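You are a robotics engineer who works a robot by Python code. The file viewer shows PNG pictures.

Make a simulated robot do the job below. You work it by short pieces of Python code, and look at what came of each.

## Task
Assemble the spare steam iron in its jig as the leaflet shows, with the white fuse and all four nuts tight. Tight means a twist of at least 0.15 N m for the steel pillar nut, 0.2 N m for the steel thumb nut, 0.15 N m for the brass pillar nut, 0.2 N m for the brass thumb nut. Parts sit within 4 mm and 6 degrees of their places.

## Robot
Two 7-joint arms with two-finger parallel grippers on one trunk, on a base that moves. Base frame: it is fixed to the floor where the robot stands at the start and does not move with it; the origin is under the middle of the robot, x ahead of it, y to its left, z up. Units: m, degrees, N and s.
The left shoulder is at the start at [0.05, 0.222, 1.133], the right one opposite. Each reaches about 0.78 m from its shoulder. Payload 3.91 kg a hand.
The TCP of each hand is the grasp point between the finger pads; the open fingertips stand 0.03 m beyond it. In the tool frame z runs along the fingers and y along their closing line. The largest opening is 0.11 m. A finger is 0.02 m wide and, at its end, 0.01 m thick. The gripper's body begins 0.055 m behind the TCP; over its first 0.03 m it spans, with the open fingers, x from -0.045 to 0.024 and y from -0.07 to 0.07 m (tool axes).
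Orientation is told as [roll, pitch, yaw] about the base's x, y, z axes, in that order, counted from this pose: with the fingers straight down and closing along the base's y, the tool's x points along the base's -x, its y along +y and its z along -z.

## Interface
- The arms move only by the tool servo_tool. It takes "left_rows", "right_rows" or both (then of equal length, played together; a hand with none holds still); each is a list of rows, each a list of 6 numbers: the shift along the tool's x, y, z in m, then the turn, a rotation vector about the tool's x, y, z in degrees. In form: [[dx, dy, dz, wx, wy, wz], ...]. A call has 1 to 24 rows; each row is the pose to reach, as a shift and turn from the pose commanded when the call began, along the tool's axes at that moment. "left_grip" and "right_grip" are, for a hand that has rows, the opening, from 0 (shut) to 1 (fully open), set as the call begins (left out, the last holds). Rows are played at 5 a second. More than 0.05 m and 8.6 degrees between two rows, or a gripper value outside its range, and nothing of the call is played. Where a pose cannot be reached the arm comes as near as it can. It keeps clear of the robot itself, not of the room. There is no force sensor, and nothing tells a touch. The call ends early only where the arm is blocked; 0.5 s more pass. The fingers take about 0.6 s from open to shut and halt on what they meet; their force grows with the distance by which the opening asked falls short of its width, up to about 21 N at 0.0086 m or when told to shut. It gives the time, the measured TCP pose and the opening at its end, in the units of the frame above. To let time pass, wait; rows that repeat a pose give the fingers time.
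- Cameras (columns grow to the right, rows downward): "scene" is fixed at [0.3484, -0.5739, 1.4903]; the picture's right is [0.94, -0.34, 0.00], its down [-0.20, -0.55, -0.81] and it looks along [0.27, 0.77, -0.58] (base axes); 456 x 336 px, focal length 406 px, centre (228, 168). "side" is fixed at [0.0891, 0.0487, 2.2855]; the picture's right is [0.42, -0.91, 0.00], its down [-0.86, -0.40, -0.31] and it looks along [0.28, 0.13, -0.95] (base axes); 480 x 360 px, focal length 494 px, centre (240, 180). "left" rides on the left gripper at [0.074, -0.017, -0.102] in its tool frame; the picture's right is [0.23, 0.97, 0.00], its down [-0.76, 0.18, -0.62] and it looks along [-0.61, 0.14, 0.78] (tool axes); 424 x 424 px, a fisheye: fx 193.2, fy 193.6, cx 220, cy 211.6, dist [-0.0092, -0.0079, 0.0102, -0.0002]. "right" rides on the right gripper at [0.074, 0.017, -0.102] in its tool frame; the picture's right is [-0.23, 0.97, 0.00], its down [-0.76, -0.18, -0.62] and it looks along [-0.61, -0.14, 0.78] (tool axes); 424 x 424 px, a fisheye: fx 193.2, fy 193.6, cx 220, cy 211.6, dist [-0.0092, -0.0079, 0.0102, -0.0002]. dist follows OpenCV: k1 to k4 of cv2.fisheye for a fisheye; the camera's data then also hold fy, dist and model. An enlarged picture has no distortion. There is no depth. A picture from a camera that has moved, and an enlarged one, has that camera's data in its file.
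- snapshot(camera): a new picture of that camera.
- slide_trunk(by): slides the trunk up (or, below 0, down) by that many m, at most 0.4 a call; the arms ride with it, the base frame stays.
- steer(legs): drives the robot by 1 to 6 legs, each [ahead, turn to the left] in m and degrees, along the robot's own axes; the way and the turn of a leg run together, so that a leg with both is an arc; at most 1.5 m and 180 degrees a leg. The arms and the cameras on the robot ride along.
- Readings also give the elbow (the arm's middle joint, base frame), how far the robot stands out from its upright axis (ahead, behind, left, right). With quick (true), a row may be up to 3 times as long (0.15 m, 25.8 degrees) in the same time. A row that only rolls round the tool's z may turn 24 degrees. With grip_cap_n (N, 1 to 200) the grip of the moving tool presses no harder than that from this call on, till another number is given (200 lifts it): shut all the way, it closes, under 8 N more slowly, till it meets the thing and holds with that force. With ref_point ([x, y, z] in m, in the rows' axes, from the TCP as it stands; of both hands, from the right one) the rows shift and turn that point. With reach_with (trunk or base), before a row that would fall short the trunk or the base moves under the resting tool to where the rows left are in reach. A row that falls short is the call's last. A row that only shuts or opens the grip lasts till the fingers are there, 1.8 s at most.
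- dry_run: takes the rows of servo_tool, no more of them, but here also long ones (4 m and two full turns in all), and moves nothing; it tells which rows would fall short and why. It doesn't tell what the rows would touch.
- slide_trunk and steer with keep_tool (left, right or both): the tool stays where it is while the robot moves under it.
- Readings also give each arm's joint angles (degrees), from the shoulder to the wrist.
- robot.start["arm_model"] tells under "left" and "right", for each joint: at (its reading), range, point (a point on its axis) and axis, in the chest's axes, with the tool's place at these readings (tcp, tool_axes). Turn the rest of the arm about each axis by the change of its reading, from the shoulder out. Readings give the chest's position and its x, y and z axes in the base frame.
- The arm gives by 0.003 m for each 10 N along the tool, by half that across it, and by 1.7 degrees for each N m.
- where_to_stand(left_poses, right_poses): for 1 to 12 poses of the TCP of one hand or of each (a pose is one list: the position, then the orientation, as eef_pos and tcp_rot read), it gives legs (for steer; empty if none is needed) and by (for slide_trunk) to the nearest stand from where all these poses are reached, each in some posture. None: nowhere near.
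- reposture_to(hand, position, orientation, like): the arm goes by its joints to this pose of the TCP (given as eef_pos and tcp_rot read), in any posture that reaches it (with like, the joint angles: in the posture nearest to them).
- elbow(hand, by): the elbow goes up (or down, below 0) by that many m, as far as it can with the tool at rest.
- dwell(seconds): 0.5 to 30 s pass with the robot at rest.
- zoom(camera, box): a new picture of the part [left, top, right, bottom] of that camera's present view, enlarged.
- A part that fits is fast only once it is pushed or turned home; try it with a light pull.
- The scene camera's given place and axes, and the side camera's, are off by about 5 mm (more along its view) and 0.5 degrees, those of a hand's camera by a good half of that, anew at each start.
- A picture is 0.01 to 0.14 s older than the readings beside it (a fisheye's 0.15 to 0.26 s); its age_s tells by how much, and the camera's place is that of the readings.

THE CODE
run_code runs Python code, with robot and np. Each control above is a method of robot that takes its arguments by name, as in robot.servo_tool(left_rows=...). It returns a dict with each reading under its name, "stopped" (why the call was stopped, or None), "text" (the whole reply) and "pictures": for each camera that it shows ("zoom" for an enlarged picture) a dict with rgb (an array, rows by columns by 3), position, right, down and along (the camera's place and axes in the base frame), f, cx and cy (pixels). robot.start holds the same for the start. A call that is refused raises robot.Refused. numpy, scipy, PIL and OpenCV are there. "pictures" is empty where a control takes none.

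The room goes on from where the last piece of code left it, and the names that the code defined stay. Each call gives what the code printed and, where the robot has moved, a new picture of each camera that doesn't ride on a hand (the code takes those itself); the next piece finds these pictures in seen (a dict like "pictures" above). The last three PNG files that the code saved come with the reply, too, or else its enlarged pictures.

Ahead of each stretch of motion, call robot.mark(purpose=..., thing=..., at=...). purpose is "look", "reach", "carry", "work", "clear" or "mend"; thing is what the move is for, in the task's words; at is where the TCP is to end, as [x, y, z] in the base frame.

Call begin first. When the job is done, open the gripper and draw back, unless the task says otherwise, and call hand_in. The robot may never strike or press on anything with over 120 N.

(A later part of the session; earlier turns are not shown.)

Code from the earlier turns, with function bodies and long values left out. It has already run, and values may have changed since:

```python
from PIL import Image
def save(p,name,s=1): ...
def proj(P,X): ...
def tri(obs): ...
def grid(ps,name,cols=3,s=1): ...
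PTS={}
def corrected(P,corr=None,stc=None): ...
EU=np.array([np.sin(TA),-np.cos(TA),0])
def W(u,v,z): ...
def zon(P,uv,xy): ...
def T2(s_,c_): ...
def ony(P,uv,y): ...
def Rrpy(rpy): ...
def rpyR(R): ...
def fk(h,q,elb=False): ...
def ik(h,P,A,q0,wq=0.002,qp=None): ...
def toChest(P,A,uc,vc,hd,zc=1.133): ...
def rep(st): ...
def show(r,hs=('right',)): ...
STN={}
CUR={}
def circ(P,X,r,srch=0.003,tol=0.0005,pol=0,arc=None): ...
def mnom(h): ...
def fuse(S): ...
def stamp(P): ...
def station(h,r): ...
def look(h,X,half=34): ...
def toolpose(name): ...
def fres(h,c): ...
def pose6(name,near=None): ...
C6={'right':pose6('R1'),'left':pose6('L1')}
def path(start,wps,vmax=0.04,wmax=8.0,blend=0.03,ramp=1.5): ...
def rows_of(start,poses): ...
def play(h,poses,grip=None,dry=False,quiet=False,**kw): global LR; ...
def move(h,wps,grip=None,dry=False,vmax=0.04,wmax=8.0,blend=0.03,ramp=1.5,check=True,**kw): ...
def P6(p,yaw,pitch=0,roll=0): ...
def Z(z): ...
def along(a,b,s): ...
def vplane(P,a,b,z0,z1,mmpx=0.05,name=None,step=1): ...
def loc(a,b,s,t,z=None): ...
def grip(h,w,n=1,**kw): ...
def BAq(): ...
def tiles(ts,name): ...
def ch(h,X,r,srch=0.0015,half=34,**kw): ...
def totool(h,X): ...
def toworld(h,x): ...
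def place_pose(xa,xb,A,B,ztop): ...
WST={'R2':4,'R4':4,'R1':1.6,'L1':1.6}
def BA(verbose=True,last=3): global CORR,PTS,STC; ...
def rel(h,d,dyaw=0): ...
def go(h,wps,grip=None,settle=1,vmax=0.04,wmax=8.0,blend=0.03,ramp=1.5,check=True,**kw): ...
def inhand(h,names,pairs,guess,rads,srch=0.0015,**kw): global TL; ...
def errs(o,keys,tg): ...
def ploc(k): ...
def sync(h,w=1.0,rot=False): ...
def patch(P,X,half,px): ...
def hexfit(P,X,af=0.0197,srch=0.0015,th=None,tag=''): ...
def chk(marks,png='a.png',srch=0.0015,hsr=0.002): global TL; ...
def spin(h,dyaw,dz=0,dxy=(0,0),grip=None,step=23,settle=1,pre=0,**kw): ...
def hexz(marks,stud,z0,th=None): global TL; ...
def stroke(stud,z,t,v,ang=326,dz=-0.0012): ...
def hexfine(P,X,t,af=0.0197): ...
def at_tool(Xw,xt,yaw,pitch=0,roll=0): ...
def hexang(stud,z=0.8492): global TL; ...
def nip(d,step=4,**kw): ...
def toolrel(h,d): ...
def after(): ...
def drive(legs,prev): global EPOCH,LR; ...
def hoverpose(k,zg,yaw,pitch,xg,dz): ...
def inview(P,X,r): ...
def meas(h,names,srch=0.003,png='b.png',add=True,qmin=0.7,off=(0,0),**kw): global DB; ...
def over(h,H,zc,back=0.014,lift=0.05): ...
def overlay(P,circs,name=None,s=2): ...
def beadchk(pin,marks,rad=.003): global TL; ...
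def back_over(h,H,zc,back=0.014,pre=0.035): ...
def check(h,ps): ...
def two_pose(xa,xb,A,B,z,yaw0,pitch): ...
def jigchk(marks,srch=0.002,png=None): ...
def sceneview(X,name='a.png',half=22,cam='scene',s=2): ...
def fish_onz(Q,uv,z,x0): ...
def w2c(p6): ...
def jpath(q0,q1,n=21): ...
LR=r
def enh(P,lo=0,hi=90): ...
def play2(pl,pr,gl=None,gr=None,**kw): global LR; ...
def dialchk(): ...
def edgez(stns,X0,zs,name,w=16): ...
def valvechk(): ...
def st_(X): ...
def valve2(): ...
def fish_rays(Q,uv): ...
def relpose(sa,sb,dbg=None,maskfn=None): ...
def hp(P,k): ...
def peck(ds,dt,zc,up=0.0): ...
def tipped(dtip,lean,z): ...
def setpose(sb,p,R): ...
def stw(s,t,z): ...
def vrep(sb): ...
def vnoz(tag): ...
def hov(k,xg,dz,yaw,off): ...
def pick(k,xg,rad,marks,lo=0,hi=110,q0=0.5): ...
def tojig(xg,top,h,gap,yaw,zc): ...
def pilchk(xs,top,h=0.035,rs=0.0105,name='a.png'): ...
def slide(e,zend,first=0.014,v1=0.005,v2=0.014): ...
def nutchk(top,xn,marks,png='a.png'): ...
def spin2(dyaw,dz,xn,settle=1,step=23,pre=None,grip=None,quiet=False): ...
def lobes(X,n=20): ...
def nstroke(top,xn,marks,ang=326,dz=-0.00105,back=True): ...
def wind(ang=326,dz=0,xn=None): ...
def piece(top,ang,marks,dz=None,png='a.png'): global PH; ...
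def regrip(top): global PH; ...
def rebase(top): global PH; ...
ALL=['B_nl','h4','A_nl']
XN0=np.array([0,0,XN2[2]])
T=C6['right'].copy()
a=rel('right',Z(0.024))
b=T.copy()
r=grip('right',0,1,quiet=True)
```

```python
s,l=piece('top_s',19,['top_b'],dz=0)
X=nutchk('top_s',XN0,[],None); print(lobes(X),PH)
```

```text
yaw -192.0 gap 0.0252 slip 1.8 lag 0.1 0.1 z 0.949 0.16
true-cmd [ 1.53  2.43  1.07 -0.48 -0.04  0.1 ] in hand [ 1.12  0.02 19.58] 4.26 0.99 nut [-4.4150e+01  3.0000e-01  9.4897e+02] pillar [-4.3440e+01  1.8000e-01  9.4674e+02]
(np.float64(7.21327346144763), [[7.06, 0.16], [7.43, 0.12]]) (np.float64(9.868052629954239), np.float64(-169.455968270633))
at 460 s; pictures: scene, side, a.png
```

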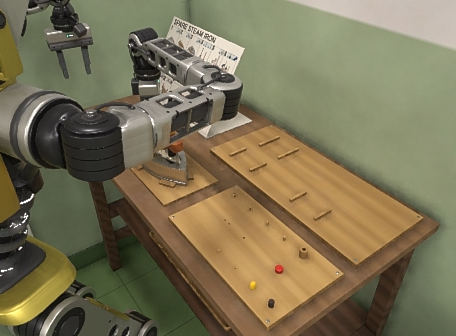

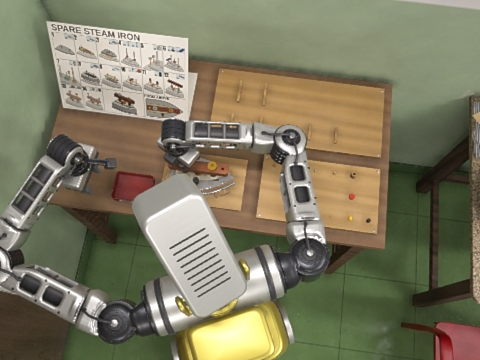

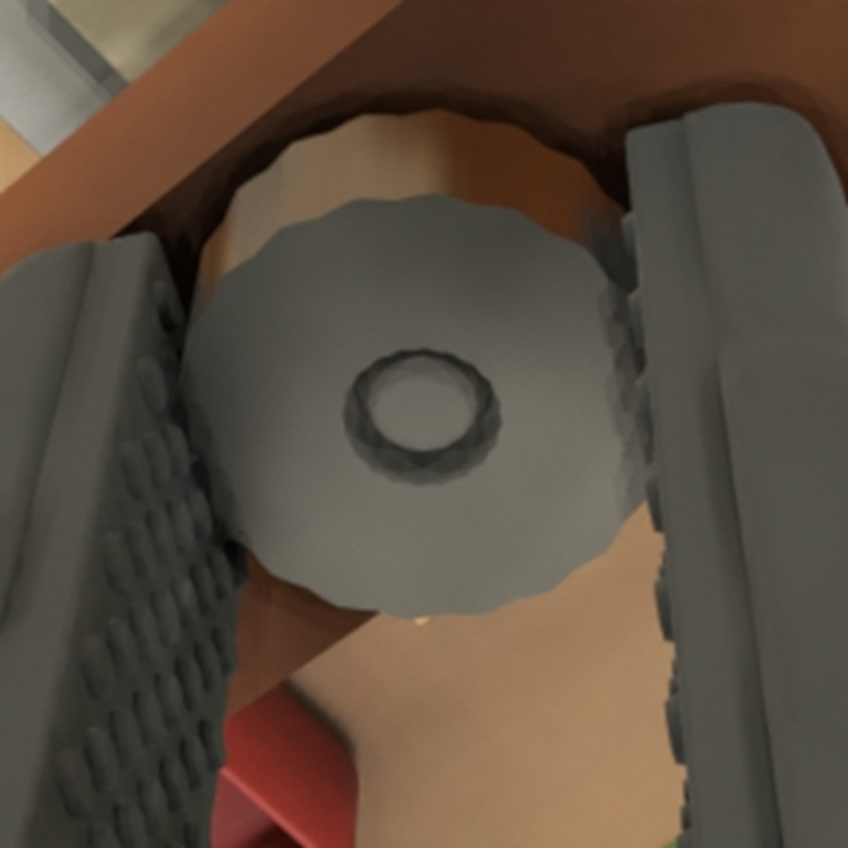

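```python
robot.mark(purpose='clear',thing='steel thumb nut',at=[float(x) for x in rel('right',Z(0.04))[:3]])
XL=np.array([0,0,0.019])
Hs=hov('yellow',XL,0.022,-72.6,np.array([-0.0016,0.0002,0.0002]))
a=C6['right'].copy(); a[2]=1.005; b=P6(W(-0.06,0.56,1.005),-150); c=Hs.copy(); c[2]=0.93; c[:3]-=EU*0.015; c[5]=-78
ps=path(C6['right'],[a,b,c,Hs],blend=[0.012,0.04,0.04]); check('right',ps)
r=grip('right',0.034,1,quiet=True)
robot.mark(purpose='reach',thing='yellow lamp',at=[float(x) for x in Hs[:3]-Z(0.022)])
r=go('right',[a,b,c,Hs],settle=2,blend=[0.012,0.04,0.04]); WST[CUR['right']]=3
v=jigchk(['A_nr','A_nl'],0.004,png=None); print((totool('right',PTS['yellow'])*1000).round(2))
save(STN[CUR['right']]['B'],'c.png',2)
P=look('right',PTS['yellow'],20); overlay(P,[(PTS['yellow'],0.004,(0,255,0)),(np.r_[PTS['yellow'][:2],0.8133],0.007,(255,0,0))],'a.png',2)
Pz=sceneview(stw(0,0,0.93),'b.png',32,cam='side')
```

```text
t 464.9 stopped None base [0.14, 0.1149, 42.7] chest [0.1389, 0.1143, 1.1483]
  right [0.5649, -0.1041, 0.8675] [0.2, 0.1, -73.1] gap 0.0344 q [70.9, 123.1, -101.5, 133.3, -101.9, 62.7, -52.1]
A_nr d [-0.58 -0.66] r 3.09 q 0.97 
A_nl out of view
pose [  0.5652  -0.1047   0.8675   0.1815   0.0911 -73.0675] true-cmd [-2.75 -0.69  0.23  0.18  0.09 -0.47]
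[ 0.45  1.23 41.03]
at 465 s; pictures: scene, side, c.png, a.png, b.png
```

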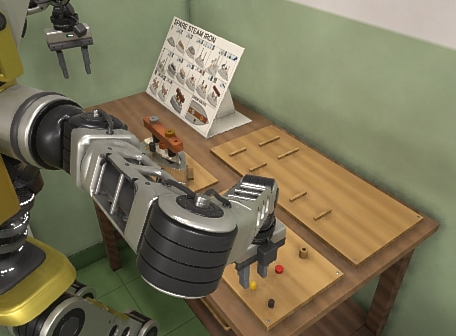

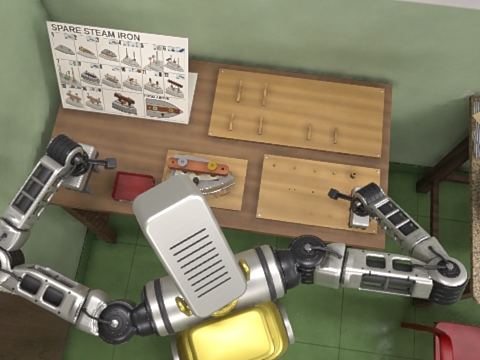

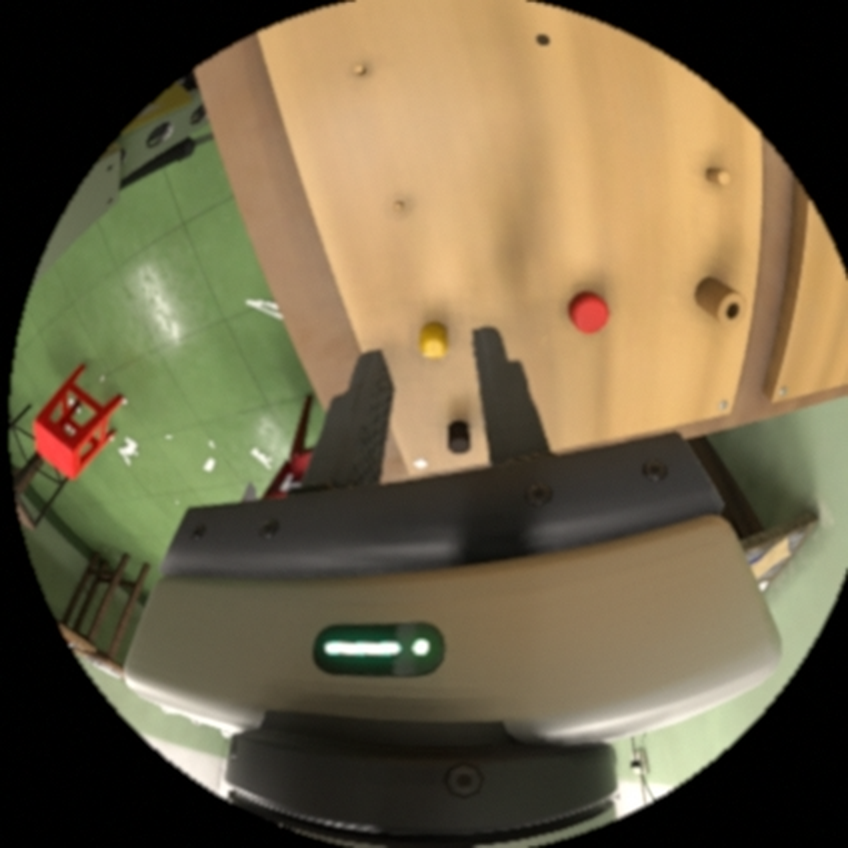

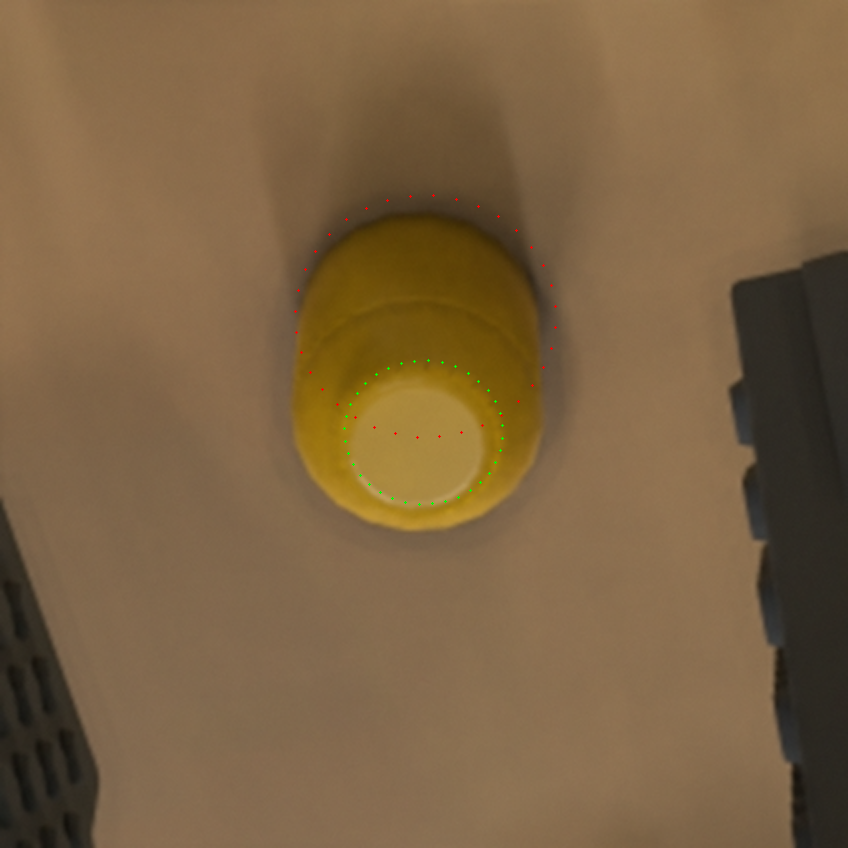

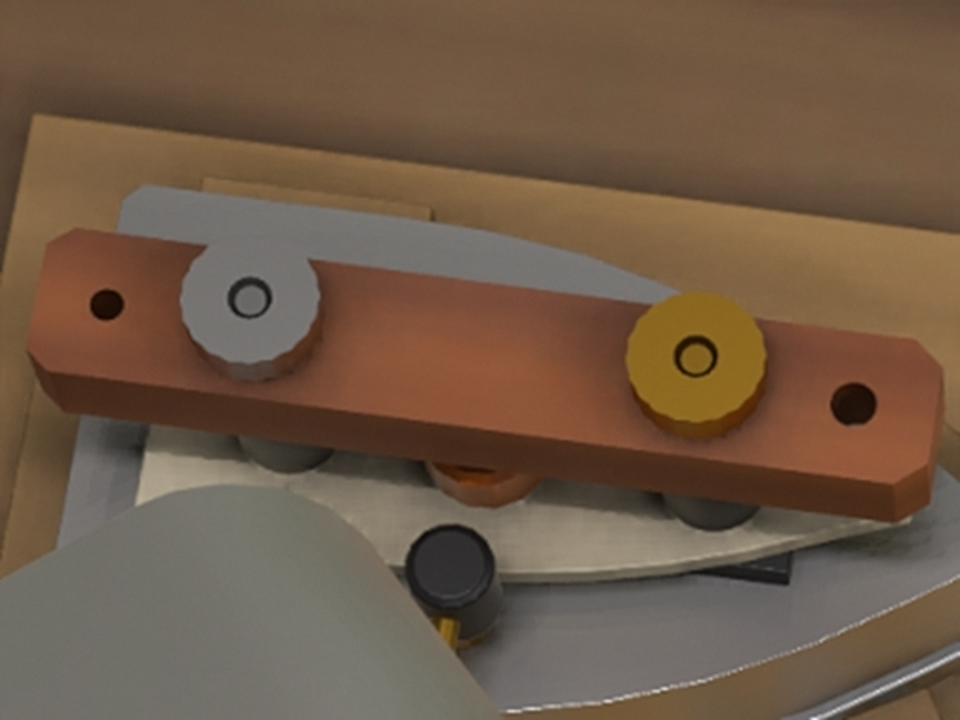

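```python
def two(k,rad,srch=0.002,**kw):
    X0=PTS[k].copy(); Ph=look('right',X0,22); Pz=sceneview(X0,None,10)
    for _ in range(2):
        Xa,ra,qa,ta=circ(Ph,X0,rad,srch,**kw); Xb,rb,qb,tb=circ(Pz,X0,rad,srch,**kw)
        X0=tri([(corrected(Ph),proj(corrected(Ph),Xa)),(corrected(Pz),proj(corrected(Pz),Xb))])[0]
    print(k,X0.round(4),round(ra*1000,2),qa,round(rb*1000,2),qb); return X0,[ta,tb],Pz
Xy,t1,Pzy=two('yellow',0.0034); Xr,t2,Pzr=two('red',0.0085,tol=0.0008); tiles(t1+t2,'a.png')
grid([overlay(Pzy,[(Xy,0.0034,(0,255,0)),(np.r_[Xy[:2],0.8133],0.0065,(255,0,0))],s=1),overlay(Pzr,[(Xr,0.0085,(0,255,0)),(np.r_[Xr[:2],0.8133],0.009,(255,0,0))],s=1)],'b.png',2,1)
```

```text
yellow [ 0.5657 -0.104   0.8277] 3.38 0.8611111111111112 3.74 0.5138888888888888
red [ 0.6328 -0.0837  0.8227] 8.87 0.7777777777777778 8.82 0.6388888888888888
at 465 s; pictures: a.png, b.png
```

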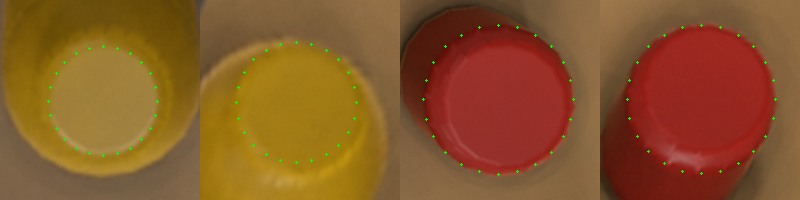

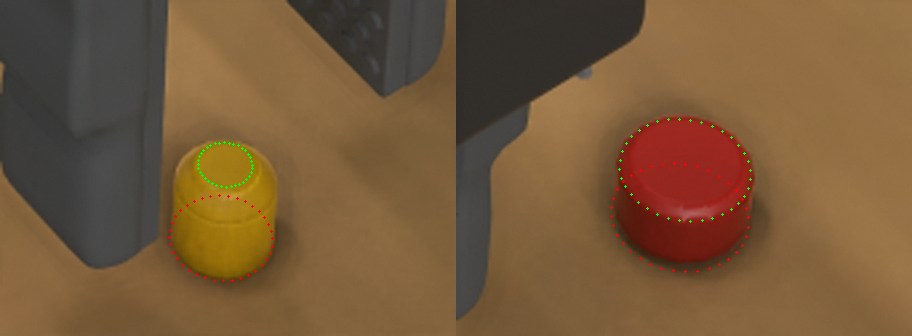

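```python
PTS['yellow']=Xy; PTS['red']=Xr; XL=np.array([0,0,0.0177])
XL1=pick('yellow',XL,0.0034,['A_nr'],0,200)
assert np.abs(XL1-XL).max()<0.003 and 0.010<LR['right_finger_gap']<0.015
Pb=look('right',toworld('right',XL1),24); overlay(Pb,[(toworld('right',XL1),0.0034,(0,255,0)),(toworld('right',XL1+[0,0,0.0142]),0.0065,(255,0,0))],'a.png',2)
PTS['h1']=stw(-0.0734,0.0006,0.935)
offJ=np.array([0.0025,0.0015,0.0010])
H=at_tool(np.r_[PTS['h1'][:2],0.935+0.006+0.010+0.0142],XL1,-72.4); H[:3]-=offJ
a=rel('right',Z(0.05)); b=P6(W(-0.05,0.56,1.015),-72.4); c=H.copy(); c[2]=1.015
robot.mark(purpose='carry',thing='yellow lamp',at=[float(H[0]),float(H[1]),0.967])
r=go('right',[a,b,c,H],settle=2,blend=[0.02,0.06,0.01]); WST[CUR['right']]=3
save(STN[CUR['right']]['B'],'b.png',2)
v=jigchk(['B_nl','h1'],0.003,png=None)
P=look('right',PTS['h1']+Z(0.01),24); overlay(P,[(PTS['h1'],0.0033,(0,255,255)),(toworld('right',XL1),0.0034,(0,255,0)),(toworld('right',XL1+[0,0,0.0142]),0.0065,(255,0,0)),(toworld('right',XL1+[0,0,0.0242]),0.003,(255,0,255))],'c.png',2)
```

```text
t 466.6 stopped None base [0.14, 0.1149, 42.7] chest [0.1389, 0.1143, 1.1483]
  right [0.5635, -0.104, 0.8452] [0.2, 0.1, -73.2] gap 0.0118 q [69.9, 120.1, -105.5, 131.4, -105.4, 58.7, -49.8]
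A_nr d [ 1.95 -2.57] r 3.18 q 0.4 NO
in hand [-0.9  -0.07 18.85] 3.37 1.0
t 470.7 stopped None base [0.14, 0.1149, 42.7] chest [0.1405, 0.1131, 1.1454]
  right [0.4682, 0.4385, 0.9841] [0.2, 0.1, -73.2] gap 0.0118 q [89.2, 8.7, -83.4, 79.4, -92.2, 96.2, 6.5]
B_nl d [ 0.25 -0.14] r 3.24 q 0.96 
h1 d [-0.31 -0.57] r 3.3 q 0.72 
pose [  0.4679   0.4386   0.9841   0.1072   0.1048 -73.133 ] true-cmd [ 2.51  1.04  1.07  0.11  0.1  -0.73]
at 471 s; pictures: scene, side, a.png, b.png, c.png
```

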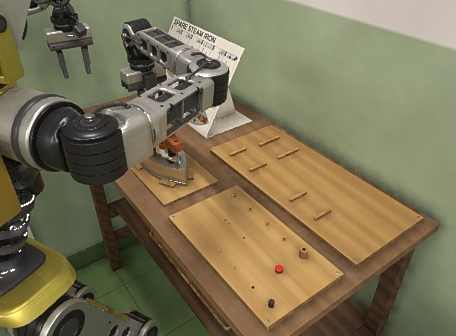

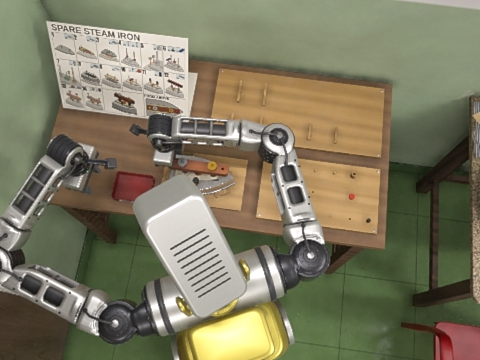

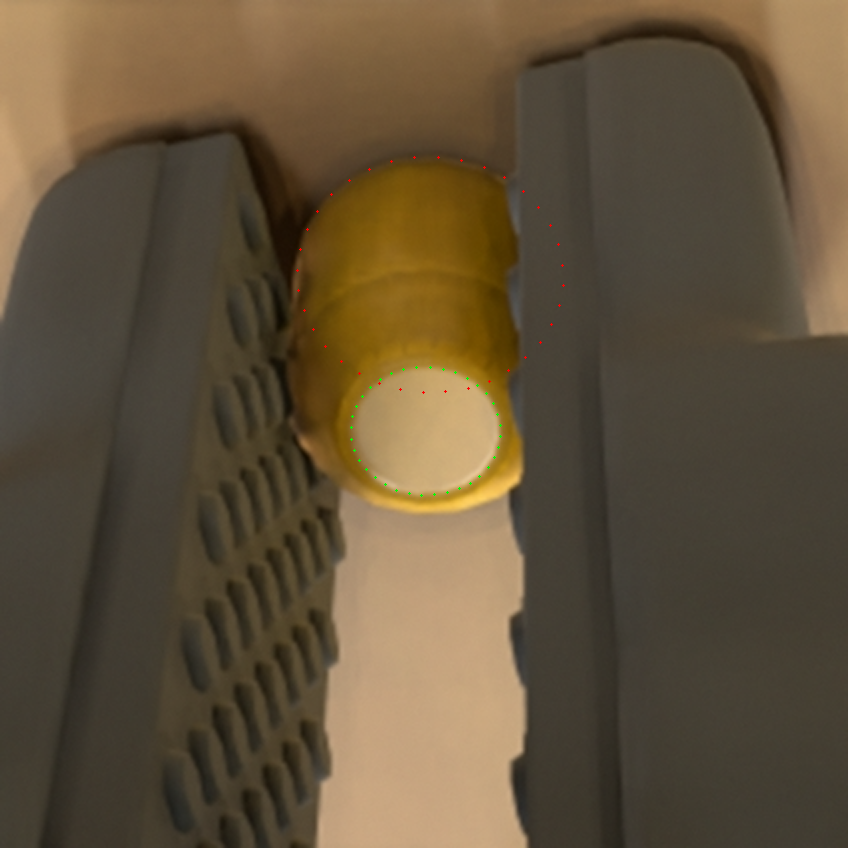

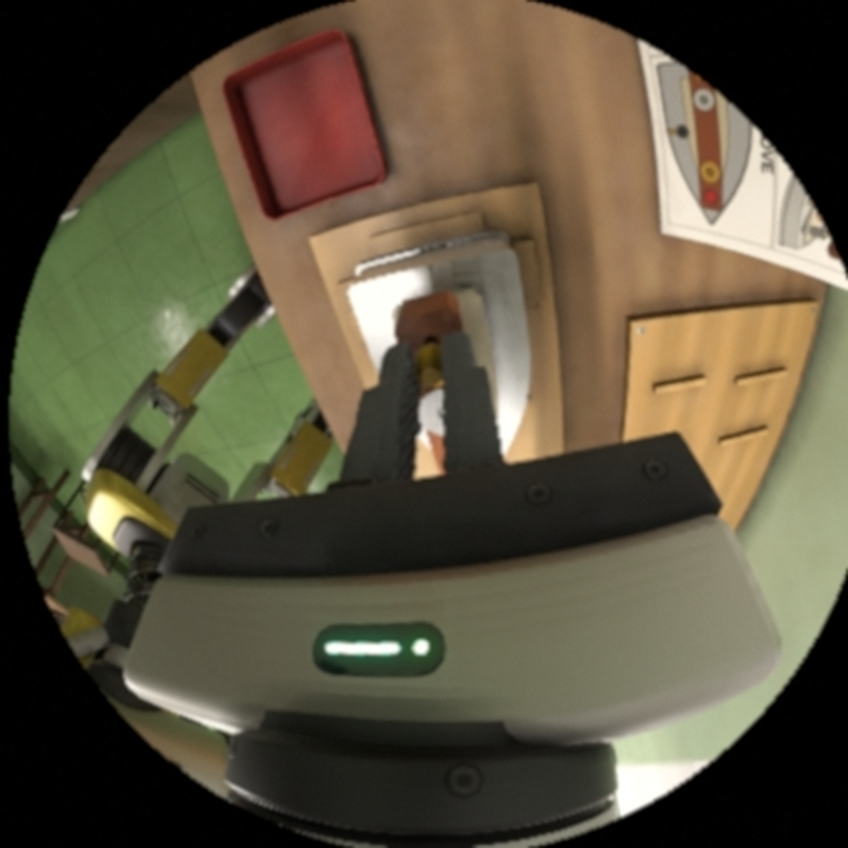

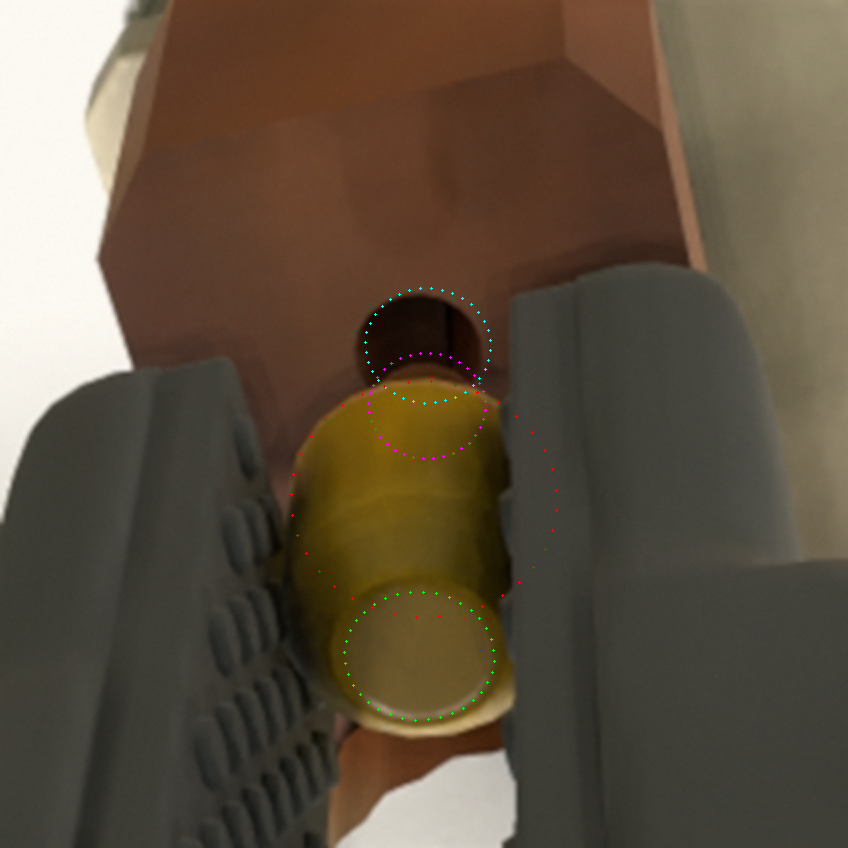

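```python
XL1=np.array([-0.00039,-0.00007+0.00014,0.018])
Ph=look('right',PTS['h1'],16); Xh,rr,q,t=circ(enh(Ph,0,120),np.r_[PTS['h1'][:2],0.9348],0.0033,0.002); print(st_(Xh),rr,q)
Pz=sceneview(PTS['h1'],None,10); 
tip=toworld('right',XL1+[0,0,0.0142+0.009]); e=tip-Xh; print('pin-hole',(e*1000).round(2),st_(tip))
d=np.r_[-e[:2],0]; z0=LR['right_eef_pos'][2]
r=go('right',[rel('right',d+Z(-0.003)),rel('right',d+Z(-e[2]-0.005))],settle=2,vmax=0.004,blend=0.001); WST[CUR['right']]=3
def plugchk(x,rad,h,rb,marks,png='a.png'):
    WST[CUR['right']]=3; meas('right',marks,0.003,png=None); BAq(); v=pose6(CUR['right'],C6['right'][5])
    X0=toworld('right',x); P=look('right',X0+Z(-0.005),26); X,rr,q,t=circ(P,X0,rad,0.002)
    print('true-cmd',((v-C6['right'])*[1e3,1e3,1e3,1,1,1]).round(2),'read-cmd z',round((LR['right_eef_pos'][2]-C6['right'][2])*1000,1),'in hand',(totool('right',X)*1000).round(2),round(rr*1000,2),round(q,2),'top',st_(X),'shoulder z',round(X[2]-h,4))
    overlay(P,[(X,rad,(0,255,0)),(X-Z(h),rb,(255,0,0))],png,2)
plugchk(XL1,0.0034,0.0142,0.0065,['B_nl'])
```

```text
[-7.302e+01 -3.000e-02  9.348e+02] 0.003333005982274956 0.75
pin-hole [0.52 0.71 8.12] [-7.3540e+01  6.8000e-01  9.4292e+02]
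t 472.3 stopped None base [0.14, 0.1149, 42.7] chest [0.1405, 0.1131, 1.1454]
  right [0.4674, 0.437, 0.9702] [0.2, 0.1, -73.2] gap 0.0118 q [88.0, 8.9, -84.2, 79.9, -93.1, 95.0, 6.7]
B_nl d [-0.08 -1.28] r 3.22 q 0.97 
true-cmd [ 2.48  0.63  1.07  0.23  0.08 -0.72] read-cmd z 0.3 in hand [-1.07  0.68 18.  ] 3.72 0.5 top [-7.191e+01  4.300e-01  9.530e+02] shoulder z 0.9388
at 472 s; pictures: scene, side, a.png
```

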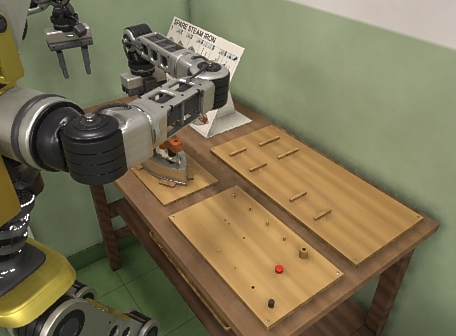

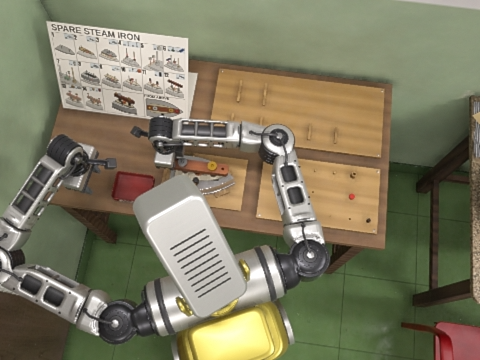

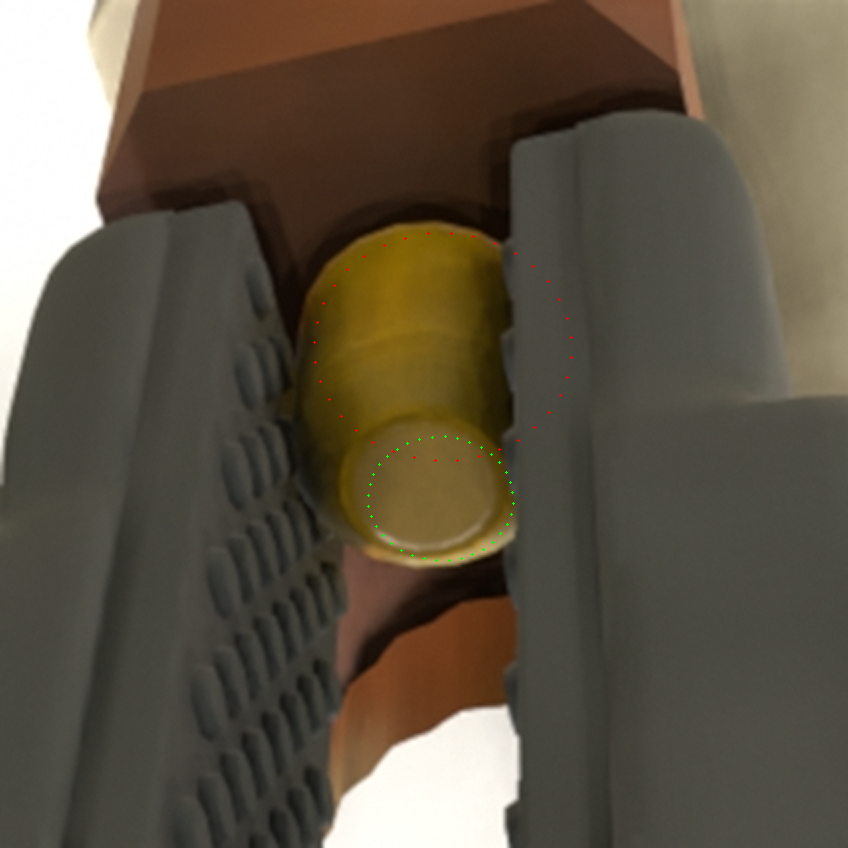

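```python
robot.mark(purpose='work',thing='yellow lamp',at=[float(x) for x in rel('right',Z(-0.004))[:3]])
r=go('right',[rel('right',Z(-0.011))],settle=2,vmax=0.003)
WST[CUR['right']]=3; meas('right',['B_nl'],0.003,png=None); BAq(); v=pose6(CUR['right'],-73); print(((v-C6['right'])*[1e3,1e3,1e3,1,1,1]).round(2))
X=toworld('right',XL1); print(st_(X),X[2]-0.0142)
P=look('right',X-Z(0.005),26); overlay(P,[(X,0.0034,(0,255,0)),(X-Z(0.0142),0.0065,(255,0,0))],'a.png',2)
```

```text
t 473.8 stopped None base [0.14, 0.1149, 42.7] chest [0.1385, 0.1124, 1.1455]
  right [0.4674, 0.4386, 0.9663] [0.3, 0.2, -73.2] gap 0.0118 q [87.6, 8.9, -84.5, 79.8, -93.6, 94.5, 6.6]
B_nl d [-0.68 -0.39] r 3.23 q 0.99 
[ 2.33  1.1   7.64  0.36  0.17 -0.76]
[-7.3110e+01 -1.4000e-01  9.4856e+02] 0.9343610123439965
at 474 s; pictures: scene, side, a.png
```

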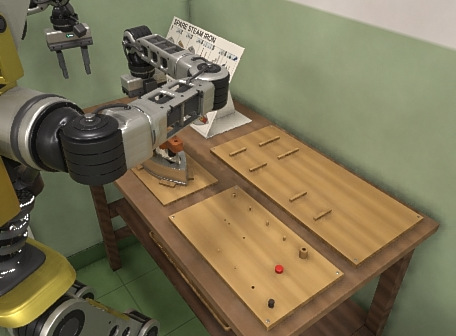

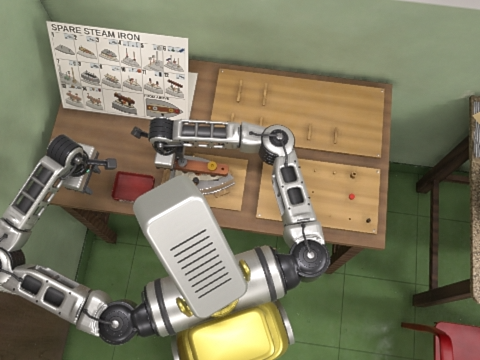

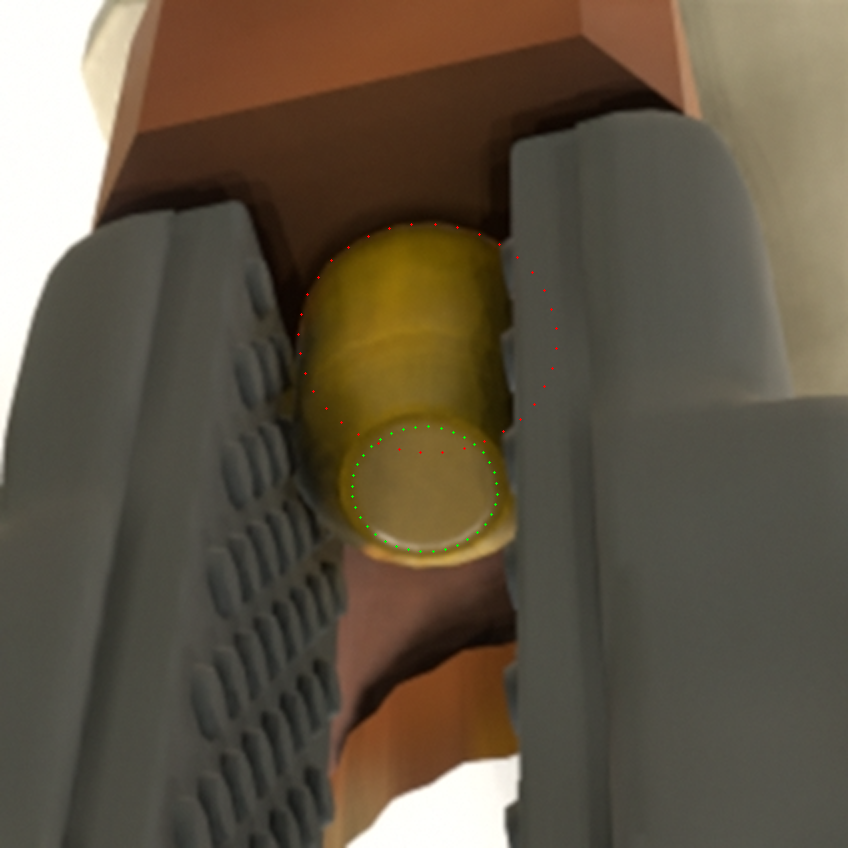

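```python
robot.mark(purpose='clear',thing='yellow lamp',at=[float(x) for x in rel('right',Z(0.05))[:3]])
XR=np.array([0,0,0.0226])
Hs=hov('red',XR,0.018,-72.6,np.array([-0.0022,-0.0003,0.0002]))
r=play('right',[rel('right',Z(0.0055))],quiet=True)
r=grip('right',0.034,1,quiet=True)
a=C6['right'].copy(); a[2]=1.005; b=P6(W(-0.06,0.575,1.005),-72.6); c=Hs.copy(); c[2]=0.93; c[:3]-=EU*0.015
robot.mark(purpose='reach',thing='red button',at=[float(x) for x in Hs[:3]-Z(0.018)])
r=go('right',[a,b,c,Hs],settle=2,blend=[0.012,0.04,0.04]); WST[CUR['right']]=3
v=jigchk(['A_nr','A_fr','A_fl'],0.004,png=None); print((totool('right',PTS['red'])*1000).round(2))
P=look('right',PTS['red'],20); overlay(P,[(PTS['red'],0.0089,(0,255,0)),(np.r_[PTS['red'][:2],0.8133],0.0089,(255,0,0))],'a.png',2)
Pz=sceneview(stw(-0.06,0,0.94),None,14); overlay(Pz,[(np.r_[Xh[:2],0.9346],0.0065,(255,0,0)),(np.r_[Xh[:2],0.9488],0.0034,(0,255,0)),(np.r_[PTS['top_s'][:2],0.9486],0.0135,(0,255,0))],'b.png',2)
```

```text
t 479.0 stopped None base [0.14, 0.1149, 42.7] chest [0.1401, 0.1128, 1.1482]
  right [0.6323, -0.0841, 0.8625] [0.0, -0.1, -73.3] gap 0.0336 q [75.3, 110.7, -100.0, 119.9, -97.7, 66.8, -53.7]
A_nr d [-1.6   4.38] r 2.97 q 0.42 NO
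A_fr d [-0.43  0.11] r 3.24 q 0.94 
A_fl out of view
pose [ 6.32900e-01 -8.37000e-02  8.62200e-01  3.45000e-02 -8.32000e-02
 -7.31408e+01] true-cmd [-2.18 -0.77 -0.71  0.03 -0.08 -0.54]
[ 0.51  0.09 39.69]
at 479 s; pictures: scene, side, a.png, b.png
```

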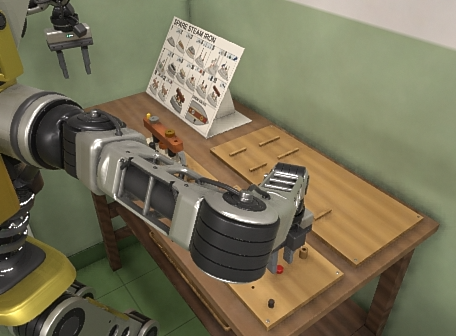

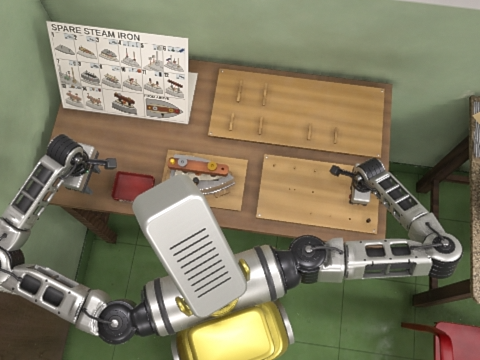

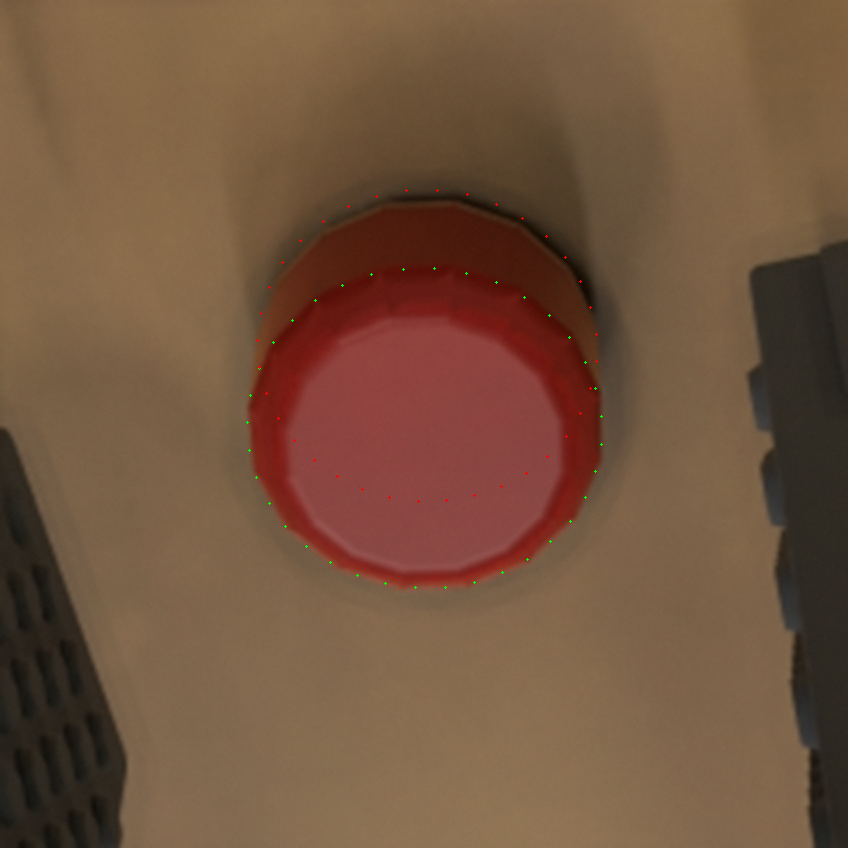

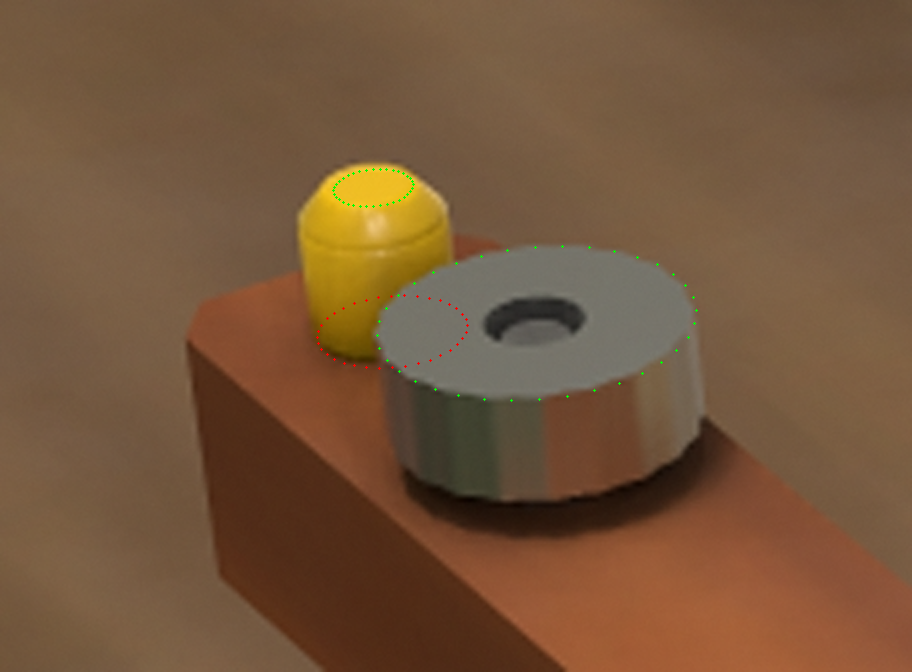

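```python
TL=[]; Xt=ch('right',np.r_[PTS['red'][:2],0.8243],0.0069,0.0015,half=20,tol=0.0004); PTS['redt']=Xt; XR=np.array([0,0,0.0213])
zh=pose6(CUR['right'])[2]; zc=C6['right'][2]
XR1=pick('redt',XR,0.0069,['A_fr'],0,200)
assert np.abs(XR1-XR).max()<0.003 and 0.014<LR['right_finger_gap']<0.020
print('tcp z: by command',zh+C6['right'][2]-zc,'fused',pose6(CUR['right'])[2],'read',LR['right_eef_pos'][2])
Pb=look('right',toworld('right',XR1),24); overlay(Pb,[(toworld('right',XR1),0.0069,(0,255,0)),(toworld('right',XR1+[0,0,0.010]),0.0089,(255,0,0))],'a.png',2)
offJ=np.array([0.0022,0.0012,0.0008]); print(st_(PTS['h4']))
H=at_tool(np.r_[PTS['h4'][:2],0.935+0.007+0.010+0.010],XR1,-72.4); H[:3]-=offJ
a=rel('right',Z(0.05)); b=P6(W(0.0,0.575,1.0),-72.4); c=H.copy(); c[2]=1.008
robot.mark(purpose='carry',thing='red button',at=[float(H[0]),float(H[1]),0.966])
r=go('right',[a,b,c,H],settle=2,blend=[0.02,0.06,0.01]); WST[CUR['right']]=3
save(STN[CUR['right']]['B'],'b.png',2)
v=jigchk(['B_nl','top_s','A_fl'],0.003,png=None)
P=look('right',PTS['h4']+Z(0.01),24); overlay(P,[(PTS['h4'],0.0045,(0,255,255)),(toworld('right',XR1),0.0069,(0,255,0)),(toworld('right',XR1+[0,0,0.010]),0.0089,(255,0,0)),(toworld('right',XR1+[0,0,0.019]),0.004,(255,0,255))],'c.png',2)
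```

```text
circ [ 0.63289 -0.08331  0.8243 ] d [-0.01 -0.04] r 6.89 q 0.79
t 480.6 stopped None base [0.14, 0.1149, 42.7] chest [0.1401, 0.1129, 1.1482]
  right [0.6326, -0.0827, 0.8462] [0.0, -0.2, -73.3] gap 0.0166 q [74.0, 109.1, -102.1, 118.7, -99.1, 63.7, -52.8]
A_fr d [3.5  1.18] r 3.13 q 0.43 NO
in hand [ 0.25  0.05 21.54] 6.8 0.94
tcp z: by command 0.8456006072802965 fused 0.8458356863942813 read 0.8462
[ 73.7   -1.01 935.04]
t 484.1 stopped None base [0.14, 0.1149, 42.7] chest [0.139, 0.1138, 1.1546]
  right [0.5086, 0.298, 0.9843] [0.0, -0.1, -73.3] gap 0.0166 q [87.5, 37.2, -83.1, 111.6, -90.0, 95.8, 10.3]
B_nl d [-1.05 -1.06] r 3.11 q 1.0 
top_s d [-0.77 -0.85] r 3.05 q 1.0 
A_fl d [-0.68 -0.88] r 3.25 q 1.0 
pose [ 5.09100e-01  2.97400e-01  9.84300e-01  1.15400e-01 -4.87000e-02
 -7.31293e+01] true-cmd [ 1.21  1.68  1.59  0.12 -0.05 -0.73]
at 484 s; pictures: scene, side, a.png, b.png, c.png
```

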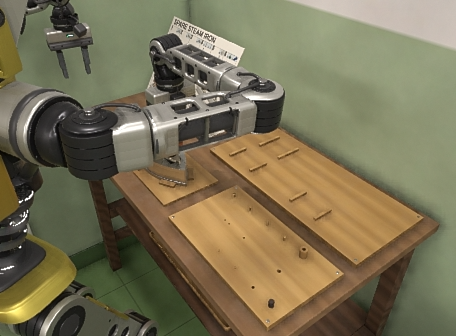

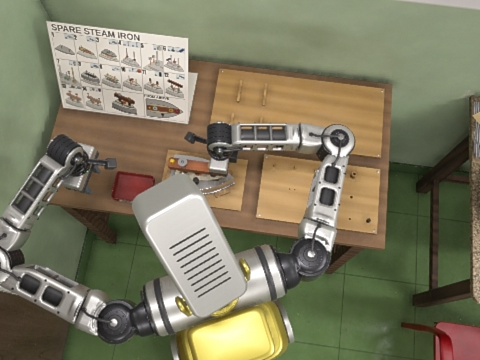

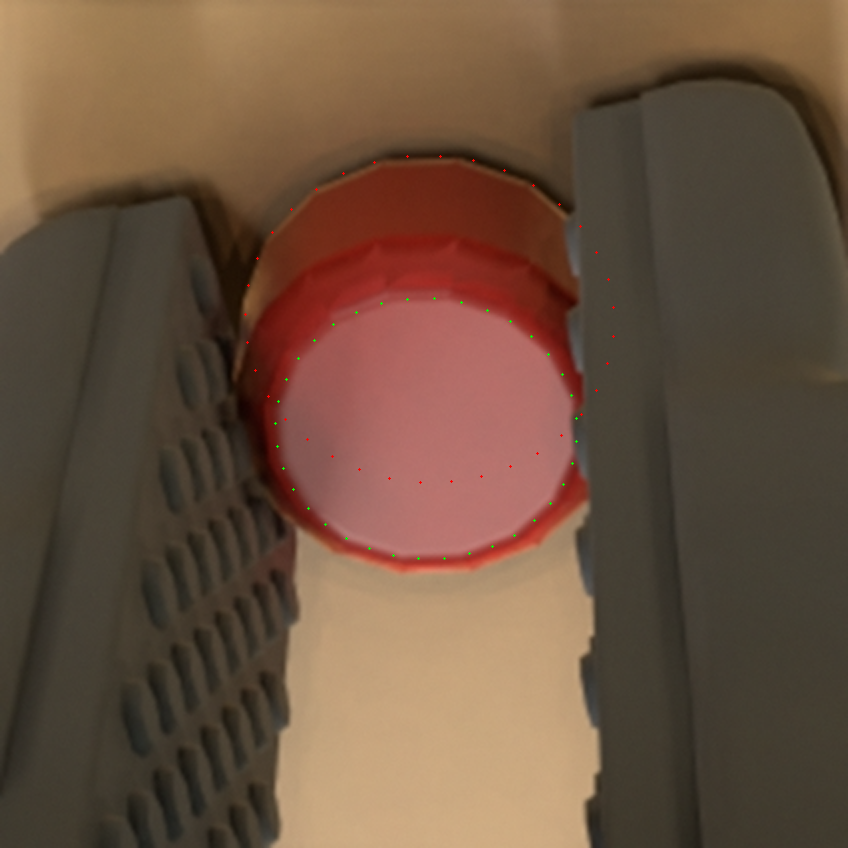

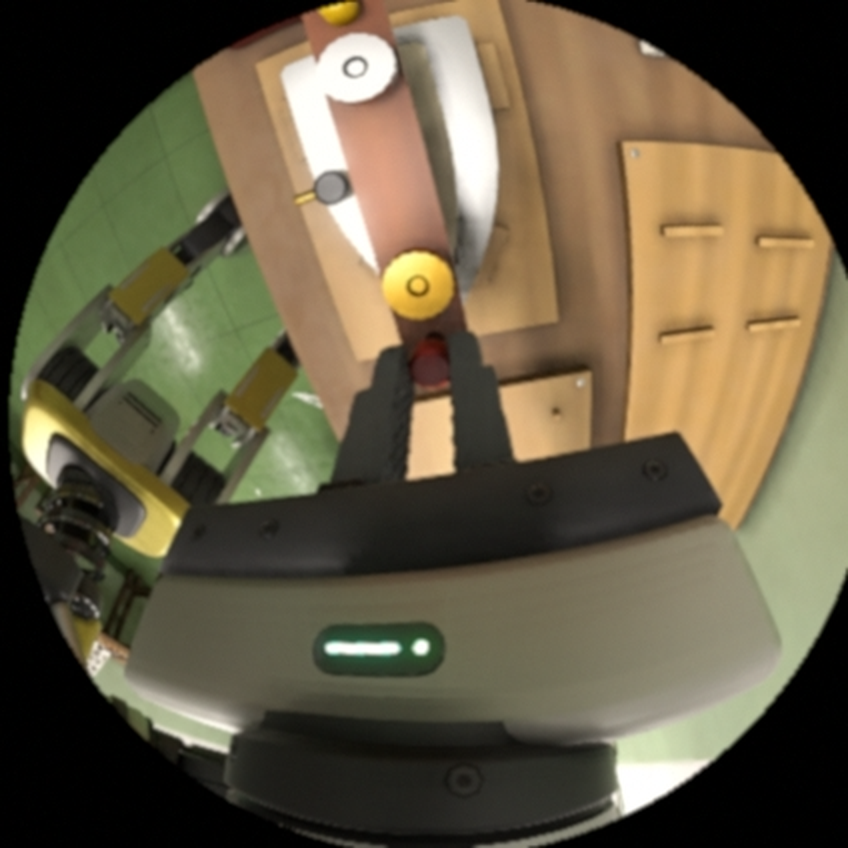

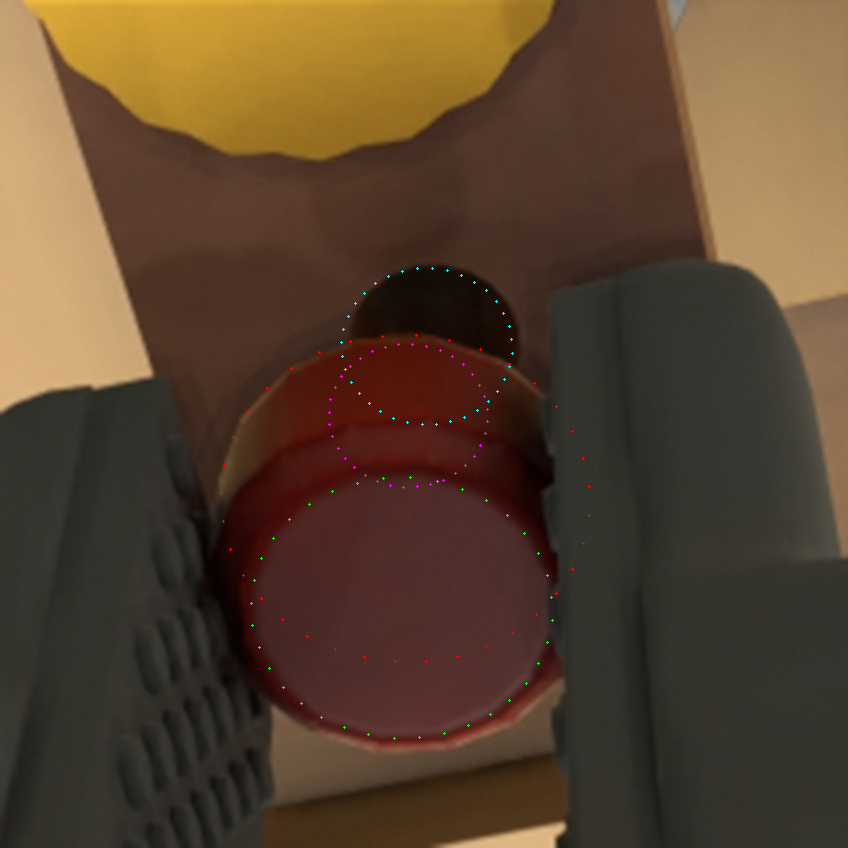

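```python
Ph=look('right',PTS['h4'],16); Xh4,rr,q,t=circ(enh(Ph,0,120),np.r_[PTS['h4'][:2],0.9347],0.0045,0.001); print(st_(Xh4),rr,q); Image.fromarray(t).save('b.png')
assert np.linalg.norm((Xh4-PTS['h4'])[:2])<0.0009
tip=toworld('right',XR1+[0,0,0.019]); e=tip-Xh4; print('pin-hole',(e*1000).round(2),st_(tip))
d=np.r_[-e[:2],0]
r=go('right',[rel('right',d+Z(-0.003)),rel('right',d+Z(-e[2]-0.005))],settle=1,vmax=0.004,blend=0.001)
def redchk():
    WST[CUR['right']]=3; meas('right',['B_nl','top_s','A_fl'],0.003,png=None); BAq(); v=pose6(CUR['right'],-73); print(((v-C6['right'])*[1e3,1e3,1e3,1,1,1]).round(2))
    X=toworld('right',XR1); print(st_(X),X[2]-0.010)
    P=look('right',X-Z(0.005),26); overlay(P,[(X,0.0069,(0,255,0)),(X-Z(0.010),0.0089,(255,0,0))],'a.png',2)
redchk()
```

```text
[ 7.381e+01 -6.600e-01  9.347e+02] 0.004522144102593684 0.7083333333333334
pin-hole [-1.27  0.47  9.09] [ 72.98  -1.73 943.79]
t 485.4 stopped None base [0.14, 0.1149, 42.7] chest [0.1391, 0.1141, 1.1546]
  right [0.5107, 0.2972, 0.9705] [0.0, -0.1, -73.3] gap 0.0166 q [85.9, 37.6, -84.1, 111.7, -91.9, 94.4, 9.8]
B_nl d [ 0.51 -0.07] r 3.16 q 1.0 
top_s d [0.04 0.54] r 3.07 q 1.0 
A_fl d [ 0.45 -0.04] r 3.25 q 1.0 
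[ 1.44  0.93  1.56  0.11 -0.07 -0.76]
[ 7.4580e+01 -7.0000e-01  9.4867e+02] 0.9386703456023755
at 485 s; pictures: scene, side, b.png, a.png
```

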